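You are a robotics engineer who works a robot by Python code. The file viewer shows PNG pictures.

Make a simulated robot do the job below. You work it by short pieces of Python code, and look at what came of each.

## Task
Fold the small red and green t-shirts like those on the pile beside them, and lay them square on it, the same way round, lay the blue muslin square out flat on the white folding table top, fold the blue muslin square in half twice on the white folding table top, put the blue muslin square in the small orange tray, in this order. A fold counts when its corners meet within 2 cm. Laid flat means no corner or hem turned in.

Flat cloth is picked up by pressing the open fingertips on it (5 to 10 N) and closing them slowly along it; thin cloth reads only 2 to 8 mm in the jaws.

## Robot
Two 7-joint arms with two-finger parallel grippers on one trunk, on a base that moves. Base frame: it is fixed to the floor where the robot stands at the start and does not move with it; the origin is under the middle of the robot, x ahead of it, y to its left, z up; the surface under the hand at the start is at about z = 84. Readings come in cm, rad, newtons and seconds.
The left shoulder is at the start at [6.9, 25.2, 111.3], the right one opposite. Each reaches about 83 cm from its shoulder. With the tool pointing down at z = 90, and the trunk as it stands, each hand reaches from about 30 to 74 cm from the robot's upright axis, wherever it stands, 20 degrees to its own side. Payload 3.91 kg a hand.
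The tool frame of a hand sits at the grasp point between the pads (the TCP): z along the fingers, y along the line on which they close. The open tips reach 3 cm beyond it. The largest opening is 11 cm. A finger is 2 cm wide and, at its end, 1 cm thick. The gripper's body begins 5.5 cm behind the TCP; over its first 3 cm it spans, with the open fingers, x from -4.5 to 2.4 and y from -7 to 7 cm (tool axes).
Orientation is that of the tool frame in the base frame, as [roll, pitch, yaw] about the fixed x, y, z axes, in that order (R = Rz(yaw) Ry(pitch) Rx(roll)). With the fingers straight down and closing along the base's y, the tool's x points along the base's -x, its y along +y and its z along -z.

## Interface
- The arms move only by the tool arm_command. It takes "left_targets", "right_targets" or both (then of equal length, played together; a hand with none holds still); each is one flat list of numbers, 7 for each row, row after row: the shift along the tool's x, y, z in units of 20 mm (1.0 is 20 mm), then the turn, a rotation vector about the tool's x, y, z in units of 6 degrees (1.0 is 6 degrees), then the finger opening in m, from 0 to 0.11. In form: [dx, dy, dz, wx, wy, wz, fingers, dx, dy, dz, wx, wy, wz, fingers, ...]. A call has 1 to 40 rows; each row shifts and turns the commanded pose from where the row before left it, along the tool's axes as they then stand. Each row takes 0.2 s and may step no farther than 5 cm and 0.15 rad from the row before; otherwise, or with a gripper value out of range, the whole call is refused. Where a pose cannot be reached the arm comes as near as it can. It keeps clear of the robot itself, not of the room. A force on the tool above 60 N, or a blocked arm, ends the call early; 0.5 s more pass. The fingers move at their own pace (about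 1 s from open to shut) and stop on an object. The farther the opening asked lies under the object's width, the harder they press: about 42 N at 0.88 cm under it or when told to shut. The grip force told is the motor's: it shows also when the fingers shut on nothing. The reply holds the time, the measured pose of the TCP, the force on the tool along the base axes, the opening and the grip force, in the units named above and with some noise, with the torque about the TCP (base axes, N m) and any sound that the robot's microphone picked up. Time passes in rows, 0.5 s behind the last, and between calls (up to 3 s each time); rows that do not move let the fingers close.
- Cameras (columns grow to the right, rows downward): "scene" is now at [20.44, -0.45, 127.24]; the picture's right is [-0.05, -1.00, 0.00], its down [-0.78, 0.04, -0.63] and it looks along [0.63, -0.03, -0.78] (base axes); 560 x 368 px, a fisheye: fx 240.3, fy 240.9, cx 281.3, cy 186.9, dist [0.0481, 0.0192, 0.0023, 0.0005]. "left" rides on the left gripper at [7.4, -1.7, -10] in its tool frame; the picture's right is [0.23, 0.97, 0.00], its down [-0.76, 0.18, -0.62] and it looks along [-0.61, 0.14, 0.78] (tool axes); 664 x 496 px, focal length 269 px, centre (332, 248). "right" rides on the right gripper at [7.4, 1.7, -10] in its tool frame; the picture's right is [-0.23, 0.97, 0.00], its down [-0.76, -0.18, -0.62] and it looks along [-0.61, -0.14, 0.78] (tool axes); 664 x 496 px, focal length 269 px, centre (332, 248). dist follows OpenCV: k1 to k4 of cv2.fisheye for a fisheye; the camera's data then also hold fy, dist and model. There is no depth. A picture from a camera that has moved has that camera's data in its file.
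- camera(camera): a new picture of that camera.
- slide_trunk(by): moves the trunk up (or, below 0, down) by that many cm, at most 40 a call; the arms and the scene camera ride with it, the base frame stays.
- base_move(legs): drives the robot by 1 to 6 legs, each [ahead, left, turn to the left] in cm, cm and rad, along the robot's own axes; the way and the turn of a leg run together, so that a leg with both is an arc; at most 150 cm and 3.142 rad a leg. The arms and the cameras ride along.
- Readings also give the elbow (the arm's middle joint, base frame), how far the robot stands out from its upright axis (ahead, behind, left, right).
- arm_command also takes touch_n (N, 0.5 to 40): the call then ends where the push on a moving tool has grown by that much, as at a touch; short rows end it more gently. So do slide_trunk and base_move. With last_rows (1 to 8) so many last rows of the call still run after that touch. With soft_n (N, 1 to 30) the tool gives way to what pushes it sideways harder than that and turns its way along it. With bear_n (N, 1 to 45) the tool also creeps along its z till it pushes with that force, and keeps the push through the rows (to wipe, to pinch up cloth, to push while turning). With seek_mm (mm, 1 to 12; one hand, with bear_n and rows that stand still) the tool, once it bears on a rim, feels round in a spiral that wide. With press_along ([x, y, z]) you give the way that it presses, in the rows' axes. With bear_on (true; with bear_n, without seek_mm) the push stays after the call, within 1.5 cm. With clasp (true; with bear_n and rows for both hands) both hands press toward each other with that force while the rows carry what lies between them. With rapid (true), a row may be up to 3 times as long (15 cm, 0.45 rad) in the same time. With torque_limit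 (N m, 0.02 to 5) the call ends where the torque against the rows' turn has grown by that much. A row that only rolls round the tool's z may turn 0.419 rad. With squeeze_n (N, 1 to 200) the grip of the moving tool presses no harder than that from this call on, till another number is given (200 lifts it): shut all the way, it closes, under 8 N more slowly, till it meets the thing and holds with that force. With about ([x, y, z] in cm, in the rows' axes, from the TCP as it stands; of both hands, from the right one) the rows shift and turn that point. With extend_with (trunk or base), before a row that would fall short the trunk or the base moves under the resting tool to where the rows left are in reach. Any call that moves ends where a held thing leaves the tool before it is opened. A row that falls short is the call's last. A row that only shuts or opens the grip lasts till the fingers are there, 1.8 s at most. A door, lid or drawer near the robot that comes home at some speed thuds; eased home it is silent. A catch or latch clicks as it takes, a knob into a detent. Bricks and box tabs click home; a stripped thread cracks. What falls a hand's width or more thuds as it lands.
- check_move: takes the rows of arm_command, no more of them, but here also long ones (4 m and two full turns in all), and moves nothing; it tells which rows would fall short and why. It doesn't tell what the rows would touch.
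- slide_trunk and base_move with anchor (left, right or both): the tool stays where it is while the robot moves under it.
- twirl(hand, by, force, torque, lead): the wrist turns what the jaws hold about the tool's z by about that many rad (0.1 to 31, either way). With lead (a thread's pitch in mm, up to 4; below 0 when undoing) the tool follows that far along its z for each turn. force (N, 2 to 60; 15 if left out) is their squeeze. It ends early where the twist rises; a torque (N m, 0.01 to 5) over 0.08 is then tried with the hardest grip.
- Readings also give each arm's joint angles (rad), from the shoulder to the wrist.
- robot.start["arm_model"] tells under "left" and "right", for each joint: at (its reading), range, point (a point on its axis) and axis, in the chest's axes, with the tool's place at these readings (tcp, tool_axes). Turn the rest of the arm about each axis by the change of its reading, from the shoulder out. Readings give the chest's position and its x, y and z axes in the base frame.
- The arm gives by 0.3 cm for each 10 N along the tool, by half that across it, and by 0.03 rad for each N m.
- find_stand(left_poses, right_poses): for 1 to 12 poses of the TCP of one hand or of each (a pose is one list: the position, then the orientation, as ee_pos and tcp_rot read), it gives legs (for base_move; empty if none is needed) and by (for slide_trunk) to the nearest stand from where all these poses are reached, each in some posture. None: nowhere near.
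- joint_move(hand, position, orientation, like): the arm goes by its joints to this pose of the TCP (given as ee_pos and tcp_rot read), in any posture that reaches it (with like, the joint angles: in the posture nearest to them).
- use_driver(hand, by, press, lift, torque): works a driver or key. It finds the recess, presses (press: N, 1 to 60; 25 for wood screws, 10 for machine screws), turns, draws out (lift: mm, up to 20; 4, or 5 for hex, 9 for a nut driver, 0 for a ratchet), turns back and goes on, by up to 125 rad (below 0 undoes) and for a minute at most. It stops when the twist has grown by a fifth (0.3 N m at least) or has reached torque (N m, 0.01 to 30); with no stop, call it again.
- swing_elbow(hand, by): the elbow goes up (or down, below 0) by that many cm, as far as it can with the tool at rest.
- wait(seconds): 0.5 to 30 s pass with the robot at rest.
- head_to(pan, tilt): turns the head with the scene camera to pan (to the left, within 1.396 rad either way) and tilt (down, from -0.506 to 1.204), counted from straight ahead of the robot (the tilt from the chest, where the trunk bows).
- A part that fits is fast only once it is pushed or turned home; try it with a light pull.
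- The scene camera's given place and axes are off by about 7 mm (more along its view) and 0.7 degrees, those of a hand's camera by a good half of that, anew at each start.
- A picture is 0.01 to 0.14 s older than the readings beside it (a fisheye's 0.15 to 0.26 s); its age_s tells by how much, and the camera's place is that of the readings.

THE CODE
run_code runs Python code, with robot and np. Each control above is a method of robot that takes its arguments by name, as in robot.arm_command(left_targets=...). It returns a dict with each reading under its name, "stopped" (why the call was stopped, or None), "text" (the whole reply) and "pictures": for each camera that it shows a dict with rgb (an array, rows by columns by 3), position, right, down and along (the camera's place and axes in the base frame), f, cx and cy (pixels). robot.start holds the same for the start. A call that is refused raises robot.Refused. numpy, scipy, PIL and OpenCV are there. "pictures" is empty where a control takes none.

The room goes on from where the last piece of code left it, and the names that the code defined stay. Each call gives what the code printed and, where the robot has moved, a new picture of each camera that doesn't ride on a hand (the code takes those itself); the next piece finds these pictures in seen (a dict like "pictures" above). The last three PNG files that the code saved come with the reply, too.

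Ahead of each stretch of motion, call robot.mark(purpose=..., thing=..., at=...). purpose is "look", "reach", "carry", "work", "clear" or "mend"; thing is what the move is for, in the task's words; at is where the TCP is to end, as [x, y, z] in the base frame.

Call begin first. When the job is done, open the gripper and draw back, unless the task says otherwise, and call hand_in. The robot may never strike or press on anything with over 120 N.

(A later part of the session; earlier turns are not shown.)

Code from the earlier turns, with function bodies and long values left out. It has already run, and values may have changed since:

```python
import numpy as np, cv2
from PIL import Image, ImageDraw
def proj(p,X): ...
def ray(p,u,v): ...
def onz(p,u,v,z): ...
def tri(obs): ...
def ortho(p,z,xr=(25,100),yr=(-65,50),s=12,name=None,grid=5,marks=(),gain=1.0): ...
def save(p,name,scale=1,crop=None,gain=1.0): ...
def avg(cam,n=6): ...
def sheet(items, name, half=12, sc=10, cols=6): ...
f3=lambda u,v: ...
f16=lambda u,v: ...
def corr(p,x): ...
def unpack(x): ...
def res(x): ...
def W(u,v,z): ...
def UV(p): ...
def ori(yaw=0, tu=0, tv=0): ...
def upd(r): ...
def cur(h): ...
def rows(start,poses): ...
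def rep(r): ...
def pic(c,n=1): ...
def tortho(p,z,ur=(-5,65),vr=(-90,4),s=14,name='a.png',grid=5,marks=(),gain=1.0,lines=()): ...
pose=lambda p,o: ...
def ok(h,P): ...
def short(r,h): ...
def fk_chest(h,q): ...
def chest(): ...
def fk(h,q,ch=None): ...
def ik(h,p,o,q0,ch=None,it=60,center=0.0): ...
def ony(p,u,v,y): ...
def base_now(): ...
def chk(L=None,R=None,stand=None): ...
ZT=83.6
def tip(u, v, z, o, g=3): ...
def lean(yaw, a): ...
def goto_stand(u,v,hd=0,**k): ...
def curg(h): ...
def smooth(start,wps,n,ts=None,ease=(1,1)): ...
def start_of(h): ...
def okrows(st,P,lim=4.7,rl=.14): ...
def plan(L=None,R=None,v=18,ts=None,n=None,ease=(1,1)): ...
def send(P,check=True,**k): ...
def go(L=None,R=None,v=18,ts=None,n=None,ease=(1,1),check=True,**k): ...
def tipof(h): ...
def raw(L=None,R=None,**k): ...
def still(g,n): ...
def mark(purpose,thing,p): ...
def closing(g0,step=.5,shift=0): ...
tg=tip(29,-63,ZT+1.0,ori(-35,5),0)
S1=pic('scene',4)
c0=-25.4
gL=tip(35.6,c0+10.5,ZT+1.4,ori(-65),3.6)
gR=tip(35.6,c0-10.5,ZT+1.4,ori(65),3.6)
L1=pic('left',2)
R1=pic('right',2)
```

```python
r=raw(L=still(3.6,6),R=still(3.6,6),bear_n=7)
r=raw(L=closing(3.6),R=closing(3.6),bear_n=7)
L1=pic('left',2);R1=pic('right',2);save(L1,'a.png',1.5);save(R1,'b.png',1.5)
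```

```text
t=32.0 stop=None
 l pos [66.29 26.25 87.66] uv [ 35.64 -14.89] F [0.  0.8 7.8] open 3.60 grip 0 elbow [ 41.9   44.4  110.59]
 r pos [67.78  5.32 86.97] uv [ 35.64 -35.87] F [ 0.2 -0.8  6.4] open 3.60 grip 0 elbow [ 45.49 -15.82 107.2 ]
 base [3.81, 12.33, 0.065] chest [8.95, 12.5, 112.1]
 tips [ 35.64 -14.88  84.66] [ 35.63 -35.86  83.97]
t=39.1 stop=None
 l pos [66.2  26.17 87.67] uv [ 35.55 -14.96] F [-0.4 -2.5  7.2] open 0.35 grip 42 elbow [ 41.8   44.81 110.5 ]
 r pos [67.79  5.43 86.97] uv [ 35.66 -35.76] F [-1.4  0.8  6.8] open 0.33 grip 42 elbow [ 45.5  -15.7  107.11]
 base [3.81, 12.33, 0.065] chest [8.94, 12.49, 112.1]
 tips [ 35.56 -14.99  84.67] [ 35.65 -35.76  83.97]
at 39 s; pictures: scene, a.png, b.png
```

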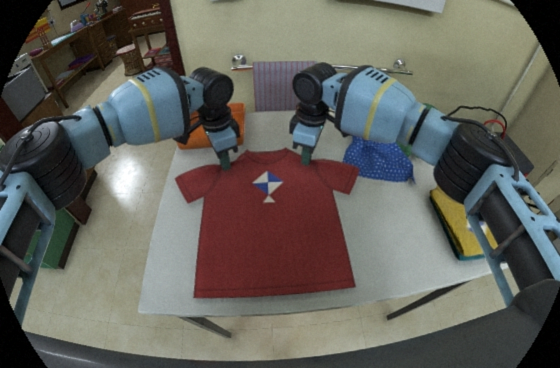

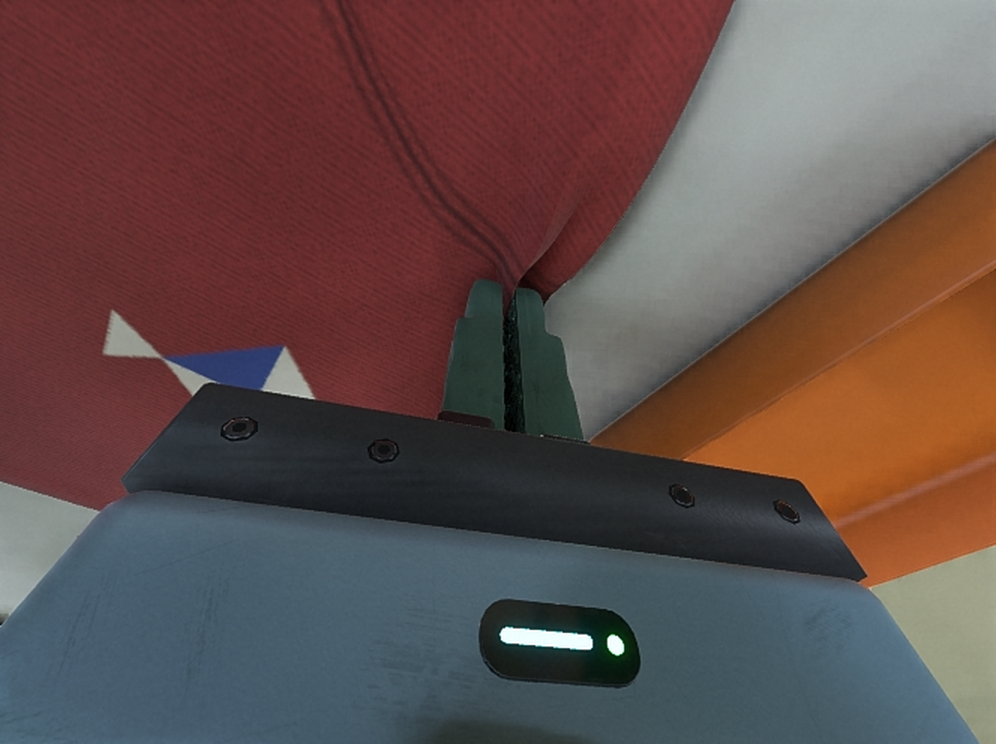

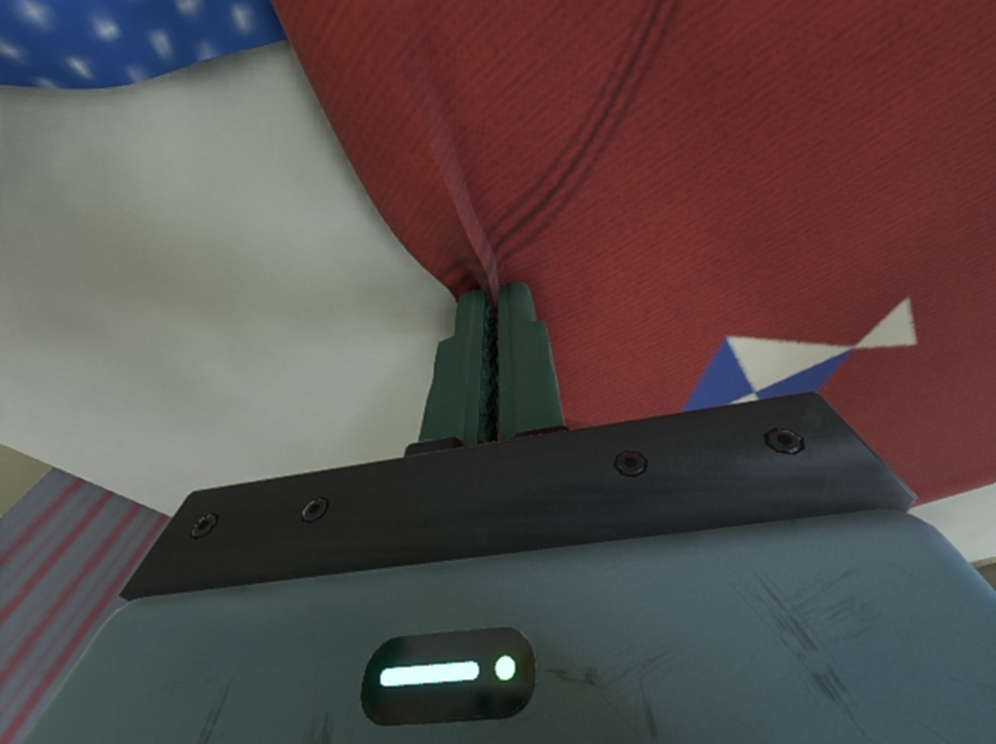

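```python
ZL,ZR=84.5,83.8
def tl(u,v,h,o,g=0): return tip(u,v,ZL+h,o,g)
def tr(u,v,h,o,g=0): return tip(u,v,ZR+h,o,g)
c1=-25.0
mark('work','red t-shirt',tl(38,c1+10.5,35,ori(-90,25)))
go(L=[tl(35.8,c0+10.5,5,ori(-68,0)),tl(37,c1+10.5,20,ori(-80,12)),tl(38,c1+10.5,35.5,ori(-90,25))],
   R=[tr(35.8,c0-10.5,5,ori(68,0)),tr(37,c1-10.5,20,ori(80,12)),tr(38,c1-10.5,35.5,ori(90,25))],v=14)
S1=pic('scene',3);save(S1,'c.png',2.5)
L1=pic('left',2);R1=pic('right',2);save(L1,'a.png',1.3);save(R1,'b.png',1.3)
```

```text
t=42.5 stop=None
 l pos [ 67.55  26.56 122.31] uv [ 36.92 -14.67] F [ 0.1 -2.2 -0.7] open 0.35 grip 42 elbow [ 37.61  43.8  127.68]
 r pos [ 68.86   5.7  121.6 ] uv [ 36.75 -35.57] F [-0.2  1.2 -0.7] open 0.33 grip 42 elbow [ 43.   -15.49 124.5 ]
 base [3.81, 12.33, 0.065] chest [9.04, 12.52, 112.16]
 rows 15
at 44 s; pictures: scene, c.png, a.png, b.png
```

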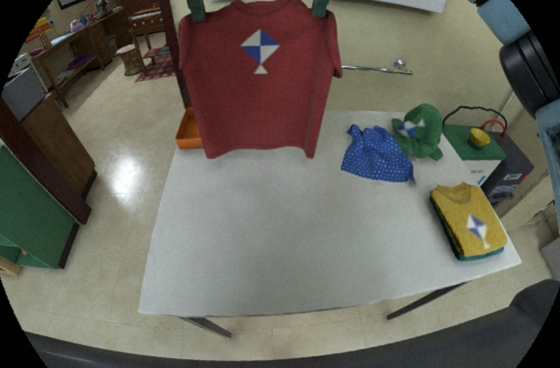

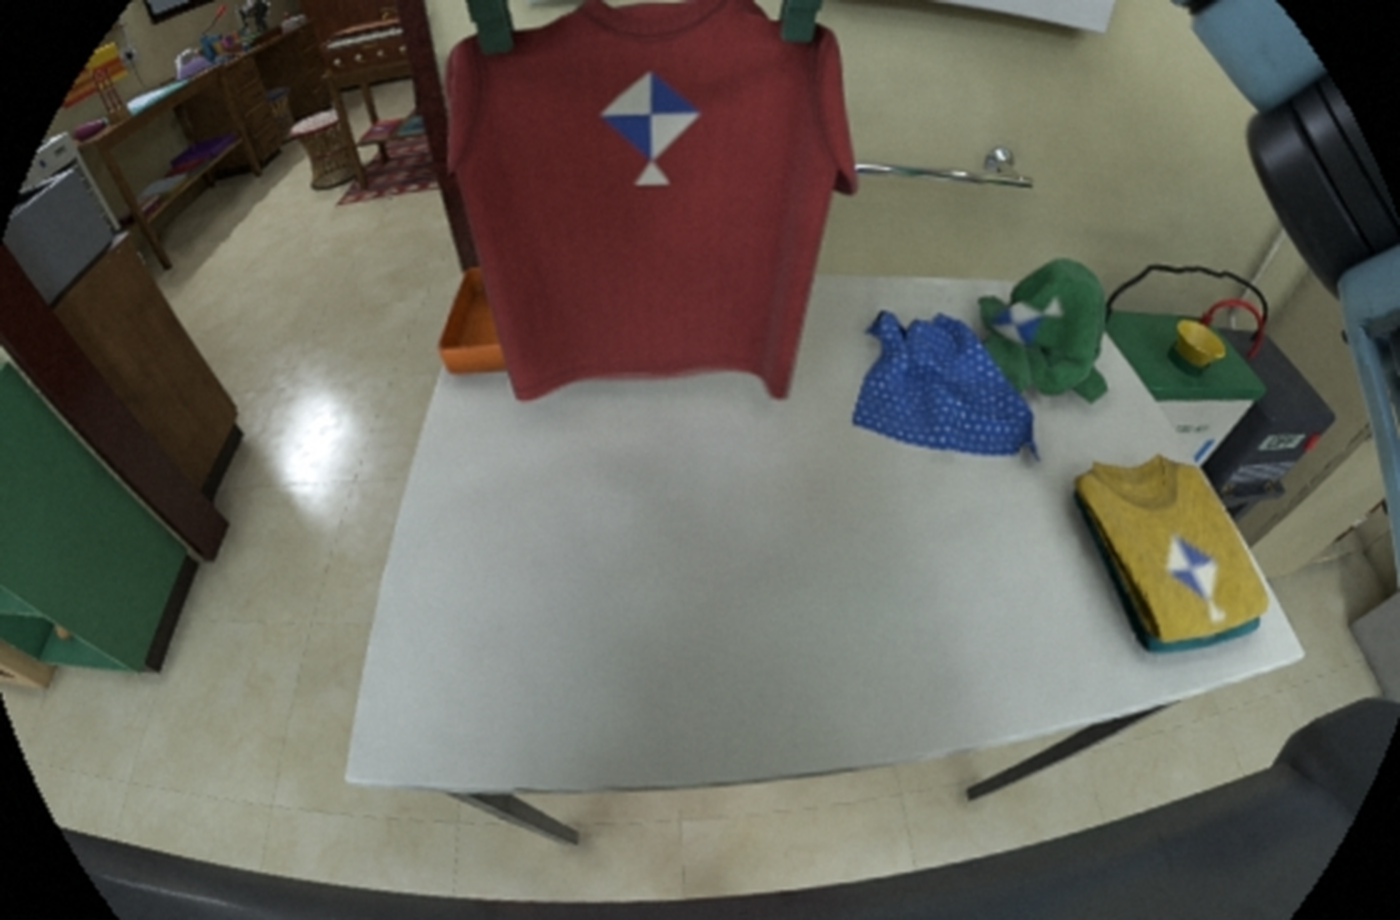

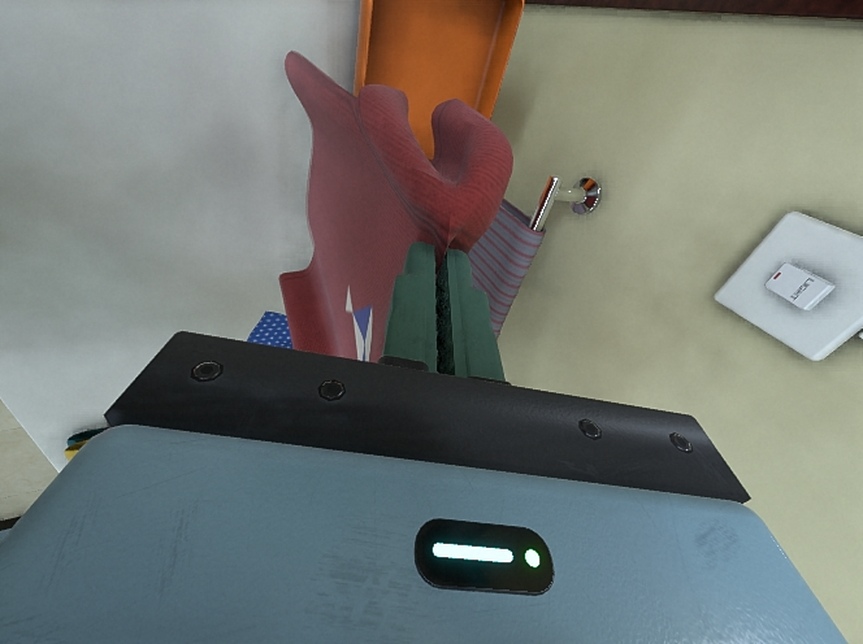

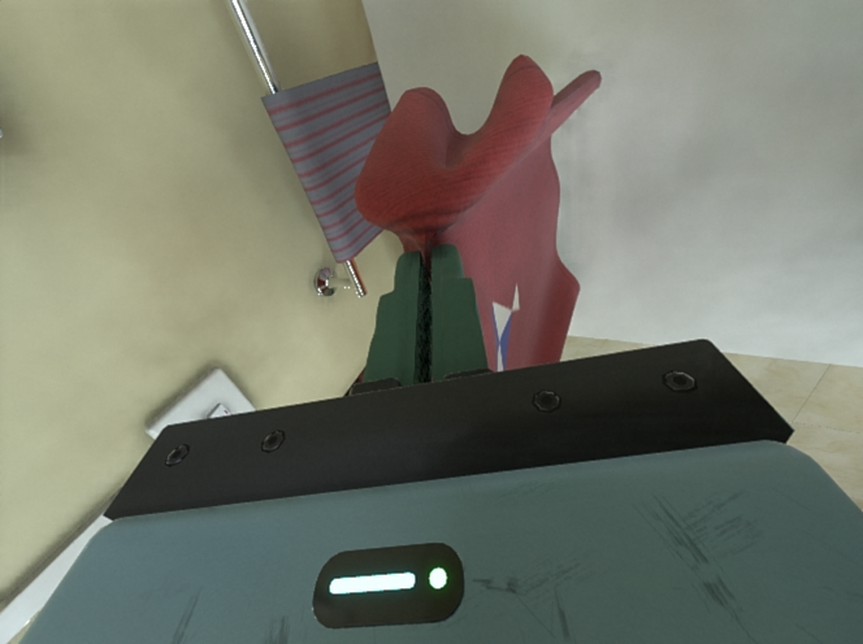

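```python
def T(*a):
    X,e=tri(a);return np.r_[UV(X),X[2]],np.round(e,2)
print(T((S1,525/2.5,399/2.5),(L1,291/1.3,52/1.3)))
print(T((S1,783/2.5,399/2.5),(R1,599/1.3,72/1.3)))
for z in (84,86,88): print(z,UV(onz(S1,650/2.5,376/2.5,z)))
```

```text
(array([ 37.03, -11.21,  84.72]), array([0.04, 0.04]))
(array([ 34.23, -37.04,  85.58]), array([0.08, 0.08]))
84 [ 40.13 -24.06]
86 [ 37.92 -24.13]
88 [ 35.72 -24.19]
at 44 s; pictures: none, as the robot has not moved
```

```python
pp=[(40.8,36.3,30,90),(38.5,34.3,28,90),(34,31.8,26,92),(29.5,28.8,24,95),(18,18.5,16,103),(8.3,6.5,6,112),(5.5,1.2,3,115)]
mark('work','red t-shirt',tl(5.5,c1+10.5,1.2,ori(-115,3)))
go(L=[tl(u,c1+10.5,h,ori(-y,a)) for u,h,a,y in pp],R=[tr(u,c1-10.5,h,ori(y,a)) for u,h,a,y in pp],v=13)
S1=pic('scene',3);save(S1,'c.png',2.5);tortho(S1,84,name='d.png',ur=(-8,50),vr=(-62,6),s=16)
L1=pic('left',2);R1=pic('right',2);Image.fromarray(np.hstack([L1['rgb'],R1['rgb']])).save('a.png')
```

```text
t=48.7 stop=None
 l pos [36.07 24.54 88.61] uv [  5.38 -14.45] F [ 0.3 -2.9  0. ] open 0.33 grip 42 elbow [ 37.91  54.5  114.08]
 r pos [37.55  3.54 87.91] uv [  5.36 -35.5 ] F [-0.2  2.2  0.6] open 0.33 grip 41 elbow [ 42.31 -26.89 107.12]
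 base [3.81, 12.33, 0.065] chest [9.0, 12.5, 112.25]
 rows 23
at 49 s; pictures: scene, c.png, d.png, a.png
```

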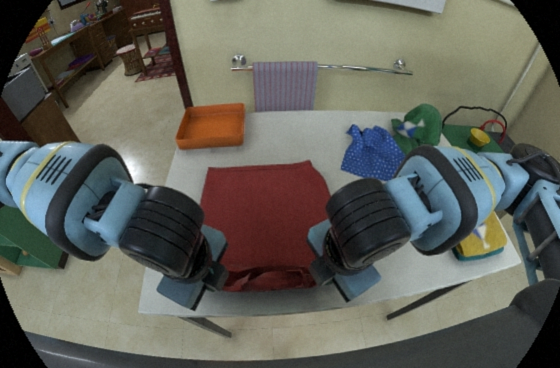

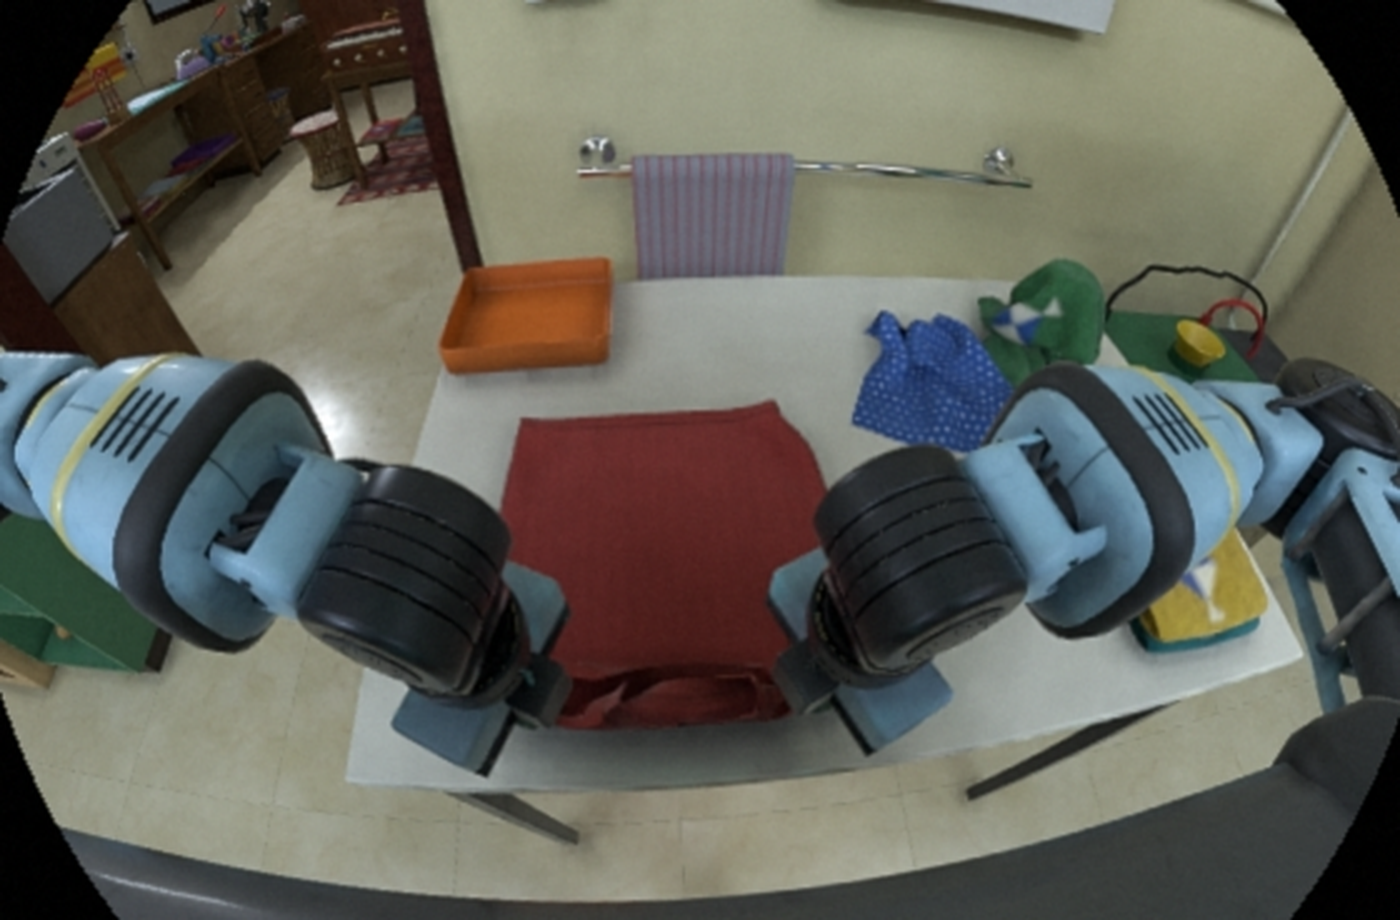

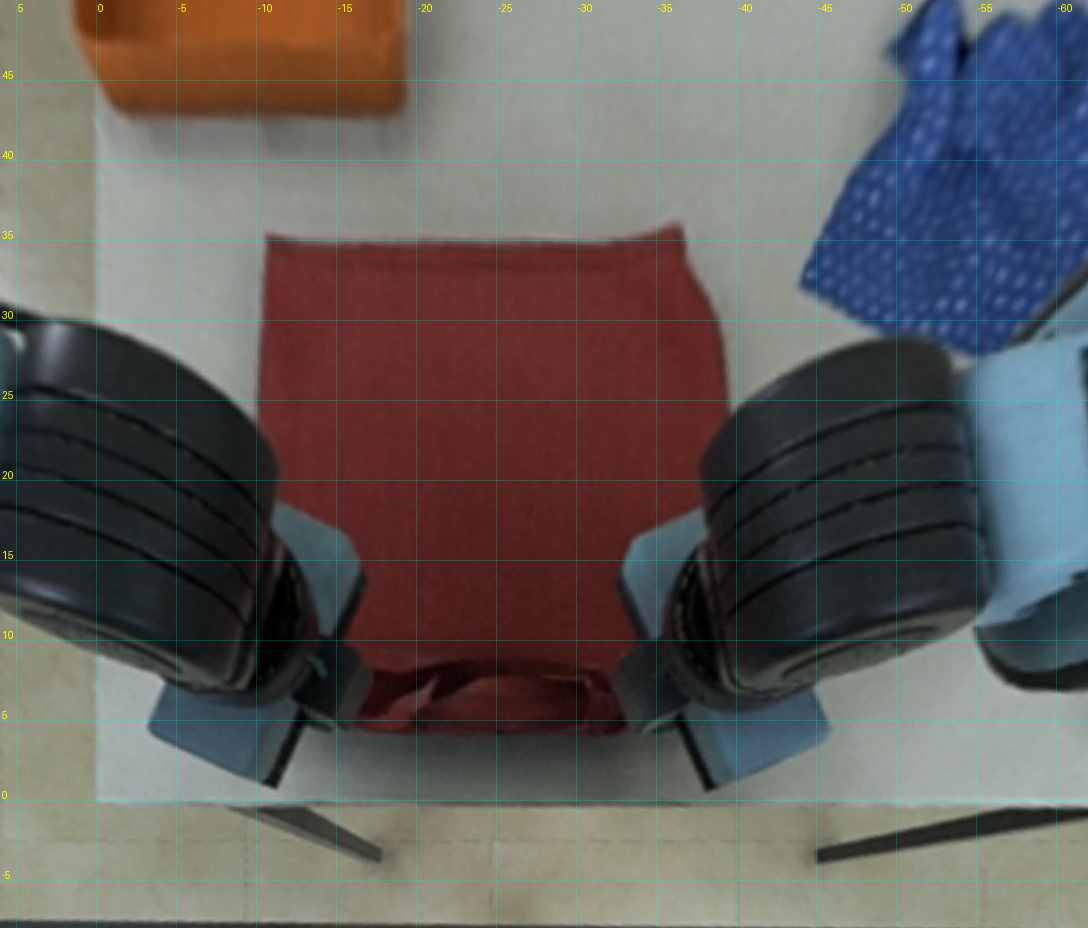

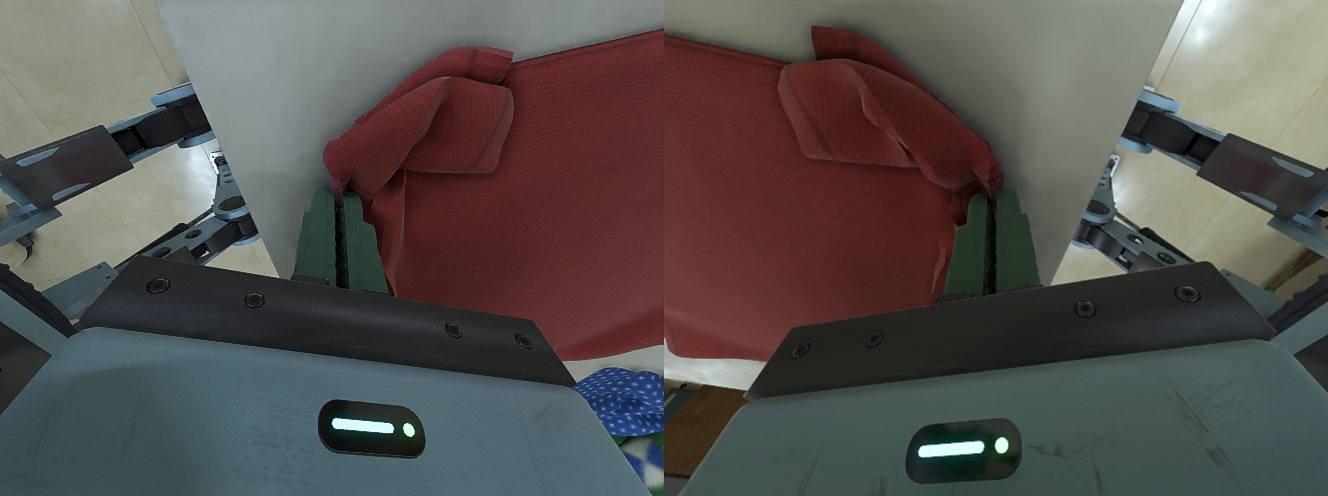

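```python
mark('clear','red t-shirt',tl(2,c1+11,5,ori(-115,-10)))
r=raw(L=still(3.6,2),R=still(3.6,2))
S1=pic('scene',3);tortho(S1,84,name='d.png',ur=(-8,50),vr=(-62,6),s=16)
L1=pic('left',2);R1=pic('right',2);Image.fromarray(np.hstack([L1['rgb'],R1['rgb']])).save('a.png')
```

```text
t=49.8 stop=None
 l pos [36.12 24.51 88.53] uv [  5.43 -14.48] F [ 0.  -0.3  0. ] open 3.62 grip 0 elbow [ 37.9   54.39 114.11]
 r pos [37.62  3.44 88.  ] uv [  5.43 -35.6 ] F [-0.2 -0.1  0.1] open 3.62 grip 0 elbow [ 42.41 -26.81 107.21]
 base [3.81, 12.33, 0.065] chest [9.0, 12.5, 112.24]
 tips [  5.59 -14.47  85.53] [  5.57 -35.62  85.  ]
at 50 s; pictures: scene, d.png, a.png
```

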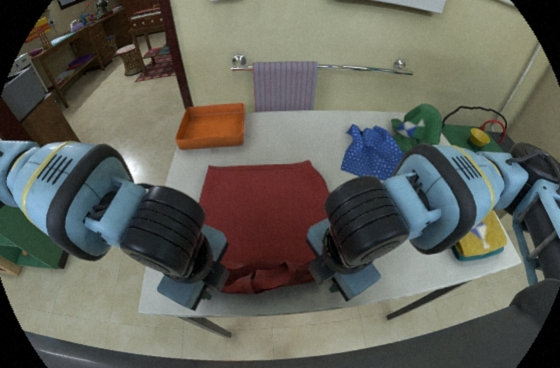

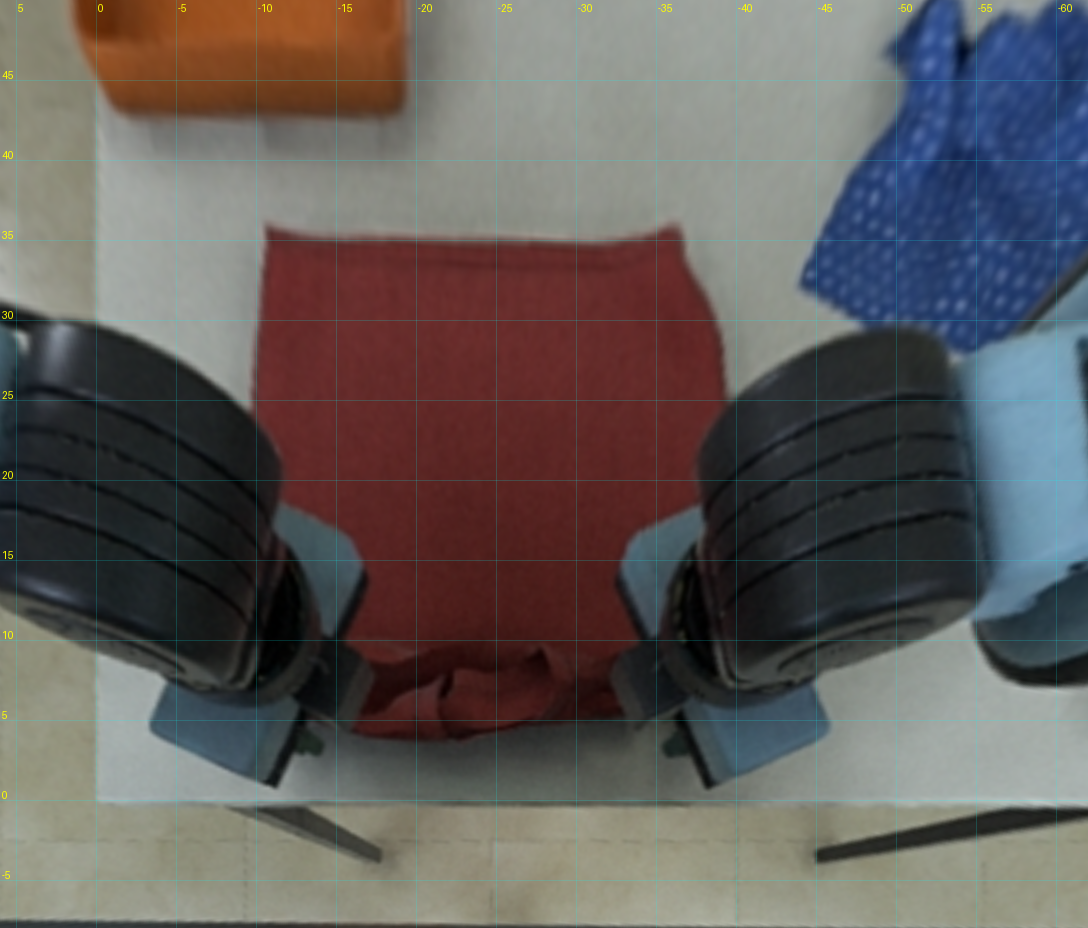

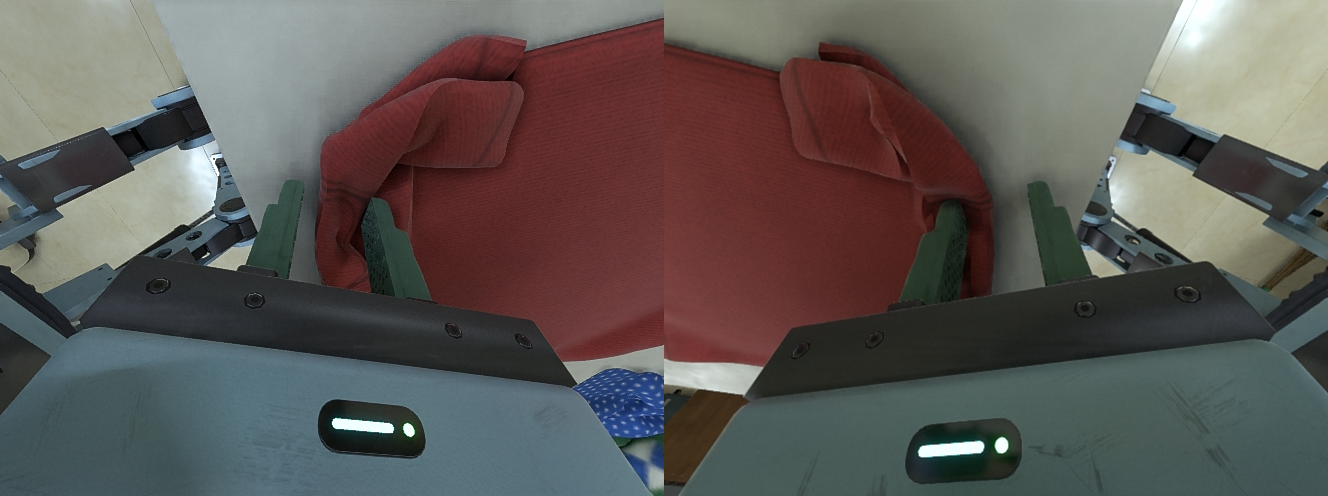

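```python
pp=[(2,11.5,1.0,-12),(-1.5,12.7,1.0,-24),(-1.5,14,6,-22),(4,18,14,-5)]
go(L=[tl(u,c1+w,h,ori(-115+(25 if h>10 else 0),a),3.6) for u,w,h,a in pp],R=[tr(u,c1-w,h,ori(115-(25 if h>10 else 0),a),3.6) for u,w,h,a in pp],v=12)
def views(ur=(-10,48),vr=(-60,8),s=16,z=84.2):
    global S1,L1,R1
    S1=pic('scene',3);tortho(S1,z,name='d.png',ur=ur,vr=vr,s=s,gain=1.2)
    L1=pic('left',2);R1=pic('right',2);Image.fromarray(np.hstack([L1['rgb'],R1['rgb']])).resize((1660,620),Image.LANCZOS).save('a.png')
views()
```

```text
t=53.8 stop=None
 l pos [ 34.5   31.94 101.53] uv [ 4.34 -6.96] F [-0.3 -0.3  0.1] open 3.62 grip 0 elbow [ 29.98  62.3  120.1 ]
 r pos [ 36.97  -4.04 100.76] uv [  4.25 -43.02] F [-0.1 -0.1 -0.1] open 3.62 grip 0 elbow [ 37.48 -34.41 114.4 ]
 base [3.81, 12.33, 0.065] chest [9.0, 12.51, 112.25]
 rows 16
at 54 s; pictures: scene, d.png, a.png
```

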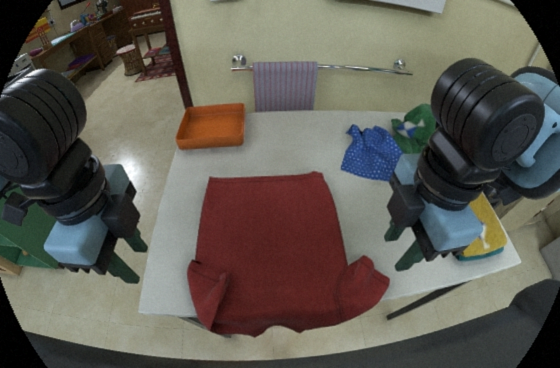

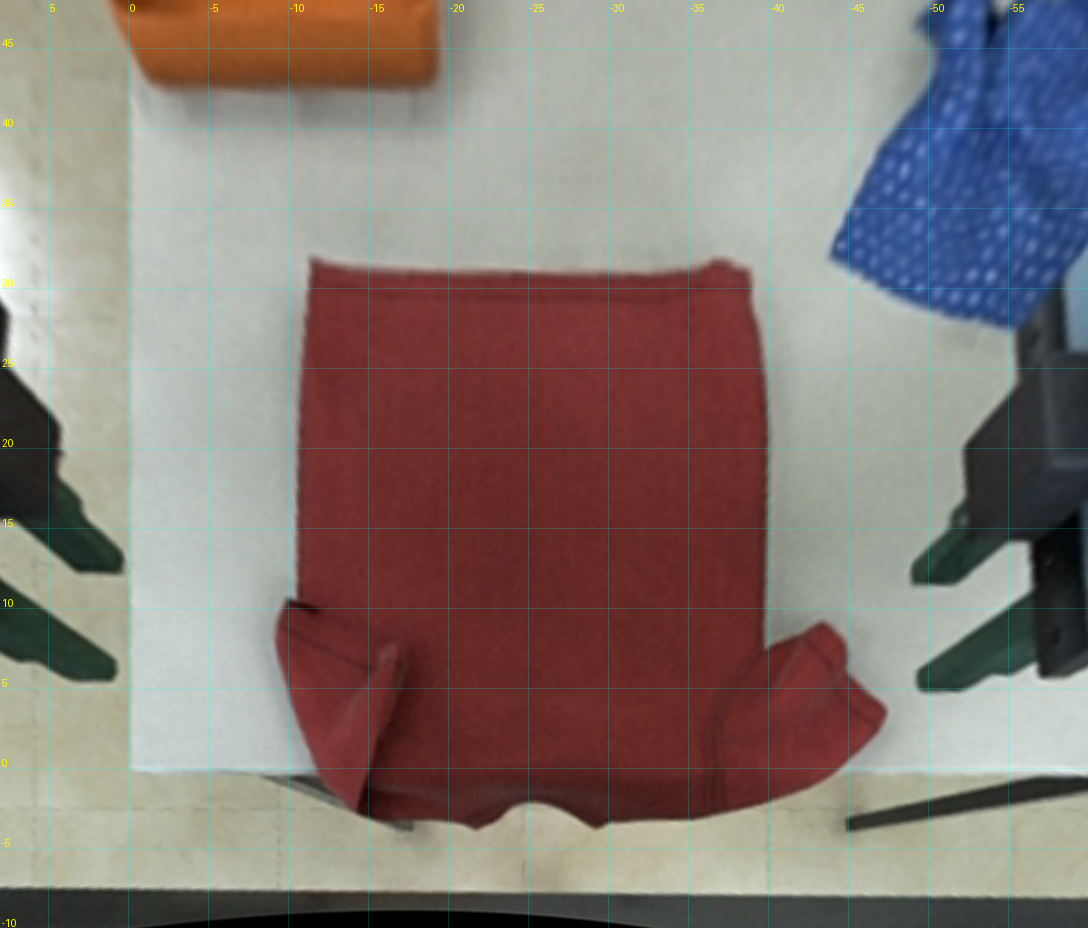

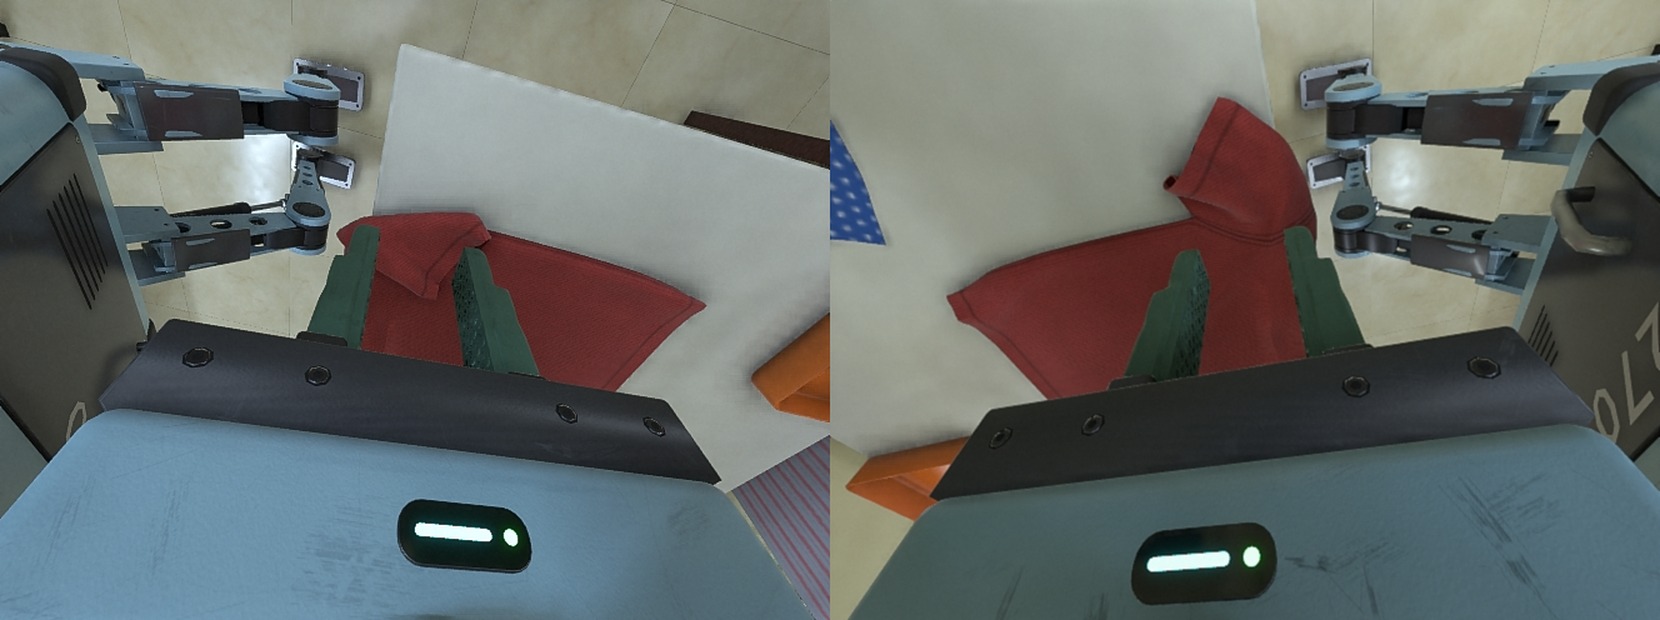

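```python
def two(name,ur,vr,s=20,z=84.2,ps=None,gain=1.3,grid=2,marks=()):
    ims=[]
    for p in ps or (L1,R1):
        tortho(p,z,ur=ur,vr=vr,s=s,name='tmp.jpg',gain=gain,grid=grid,marks=marks);ims.append(np.array(Image.open('tmp.jpg')))
    Image.fromarray(np.hstack(ims)).save(name)
two('a.png',(-4,36),(-44,-4),s=20)
print(T((L1,706/1.25,305/1.25),(S1,*proj(S1,W(31.9,-11.3,84.2)))))
save(L1,'b.png',5,crop=(250,140,600,290),gain=1.4)
save(R1,'c.png',5,crop=(70,60,420,290),gain=1.6)
```

```text
(array([ 31.18, -11.58,  85.07]), array([0.06, 0.06]))
at 54 s; pictures: a.png, b.png, c.png
```

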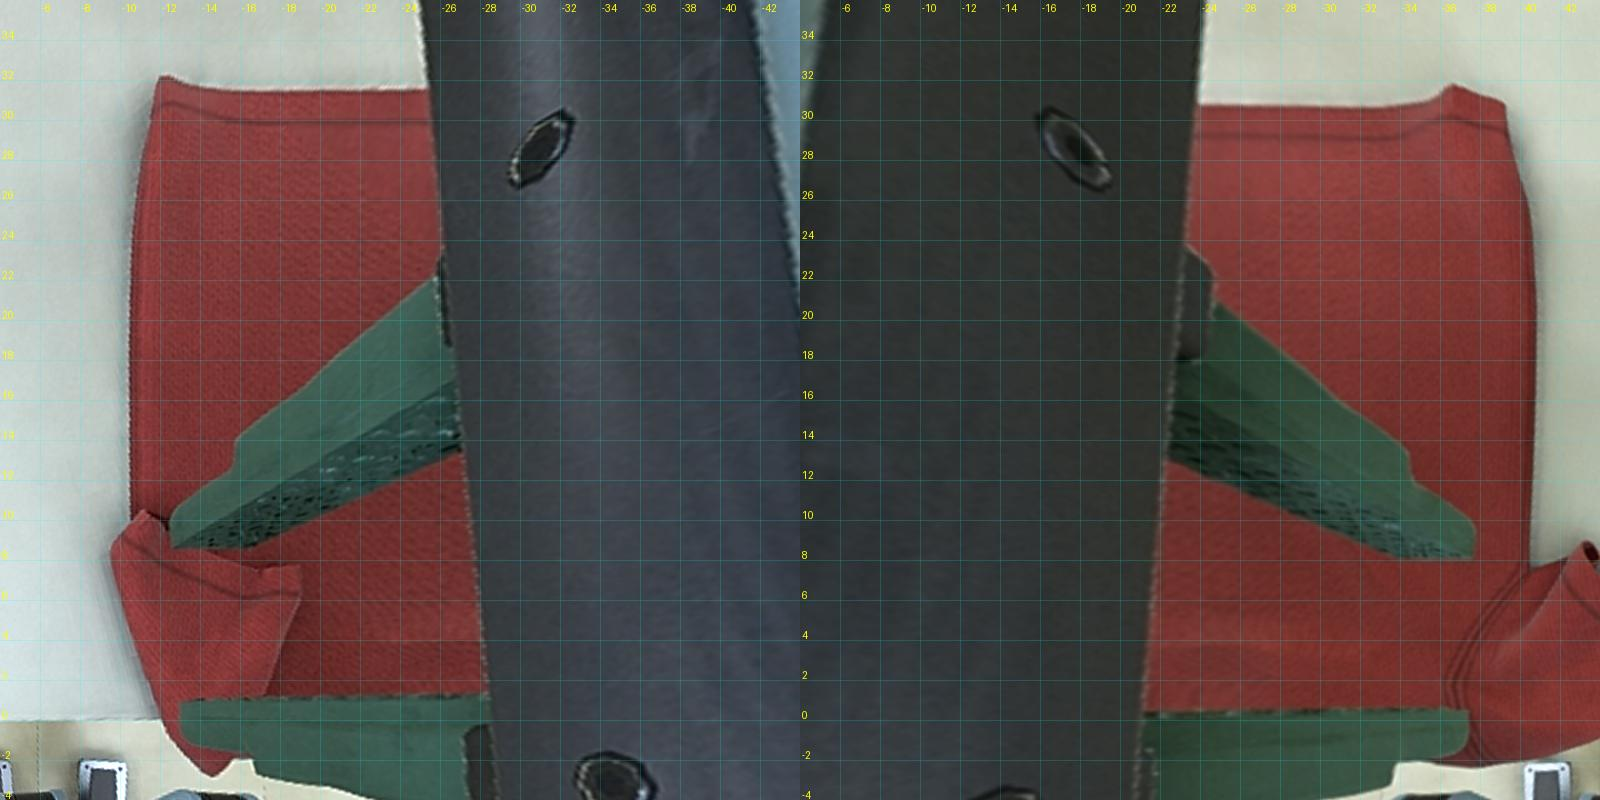

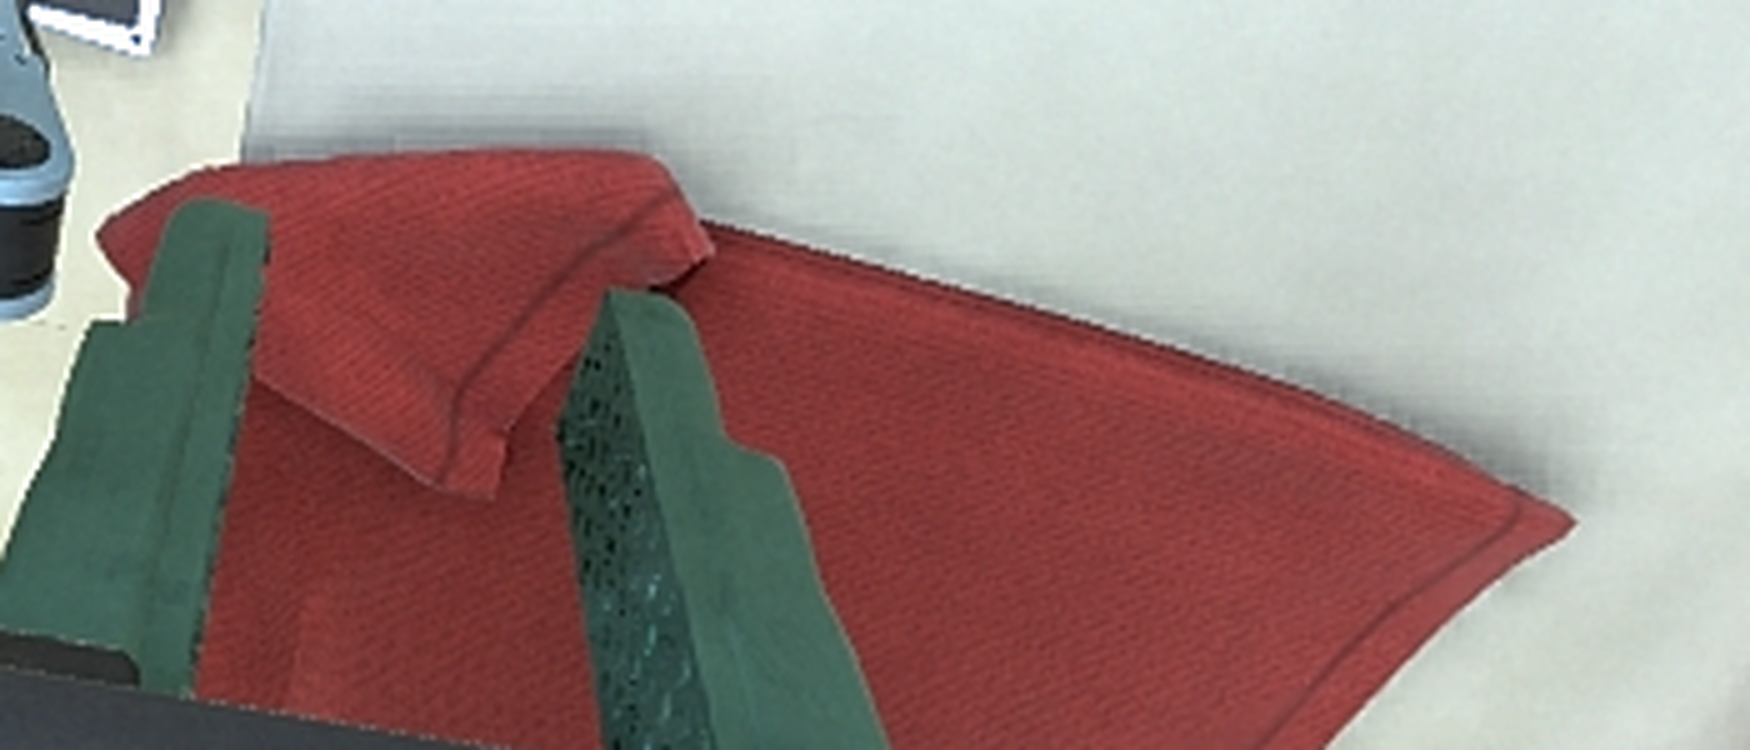

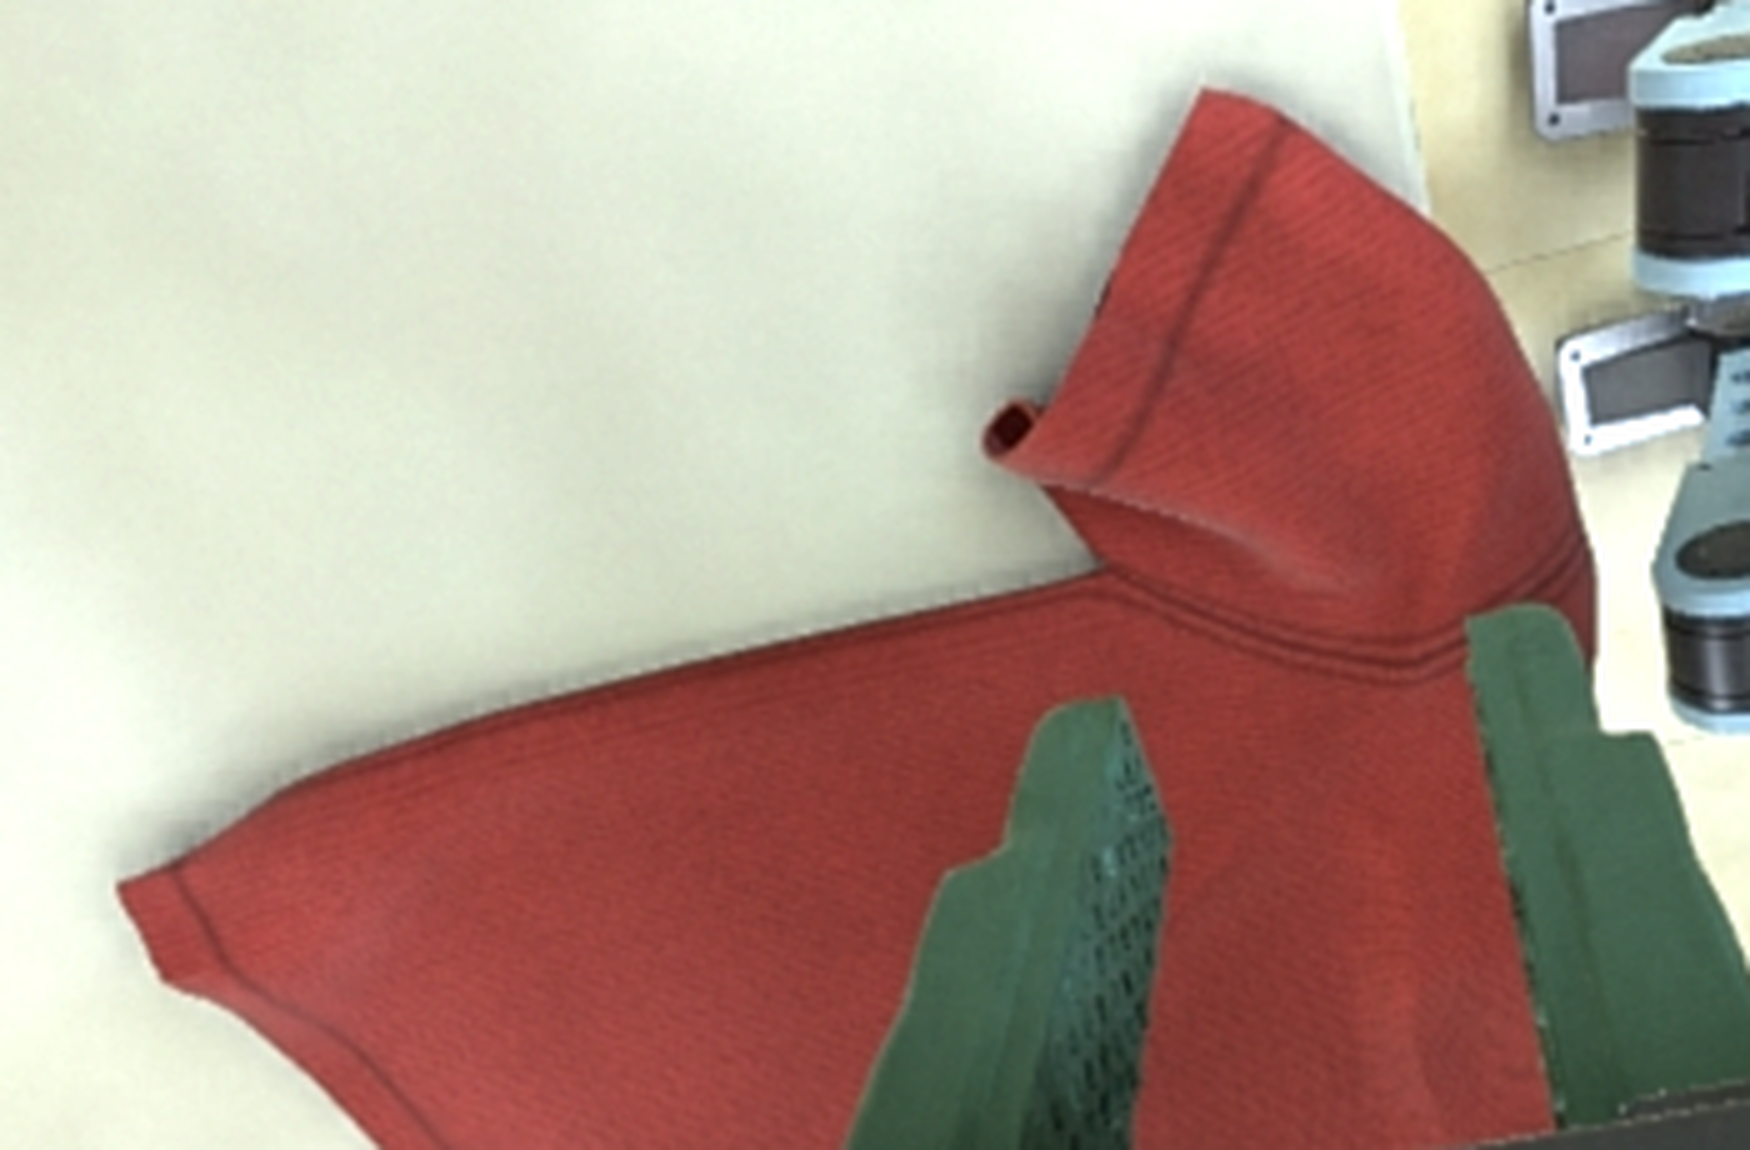

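```python
gL=tl(29.3,-12.7,1.8,ori(0,12),3.2);gR=tr(28.9,-37.9,1.8,ori(0,12),3.2)
mark('reach','red t-shirt',tl(29.6,-12.7,0,ori(0,12)))
go(L=[tl(18,-10,11,ori(-40,4),3.2),tl(28.3,-12.7,5.5,ori(-3,12),3.2),gL],R=[tr(18,-40,11,ori(40,4),3.2),tr(27.9,-37.9,5.5,ori(3,12),3.2),gR],ts=[1,2,2.4],v=22)
L1=pic('left',2);R1=pic('right',2)
def hands(name='a.png',crop=(130,60,530,320),sc=2.1,gain=1.3):
    global L1,R1
    L1=pic('left',2);R1=pic('right',2)
    a=np.hstack([p['rgb'][crop[1]:crop[3],crop[0]:crop[2]] for p in (L1,R1)]);a=np.clip(a*gain,0,255).astype(np.uint8)
    Image.fromarray(a).resize((int(a.shape[1]*sc),int(a.shape[0]*sc)),Image.LANCZOS).save(name)
hands()
two('b.png',(20,36),(-44,-6),s=22)
```

```text
t=58.2 stop=None
 l pos [59.16 27.91 89.22] uv [ 28.65 -12.73] F [-0.1 -0.4  0. ] open 3.33 grip 0 elbow [ 38.8  52.6 115.1]
 r pos [60.58  2.69 88.49] uv [ 28.28 -37.98] F [0.2 0.  0.2] open 3.33 grip 0 elbow [ 43.22 -25.3  108.98]
 base [3.81, 12.33, 0.065] chest [9.0, 12.51, 112.27]
 rows 18
at 58 s; pictures: scene, a.png, b.png
```

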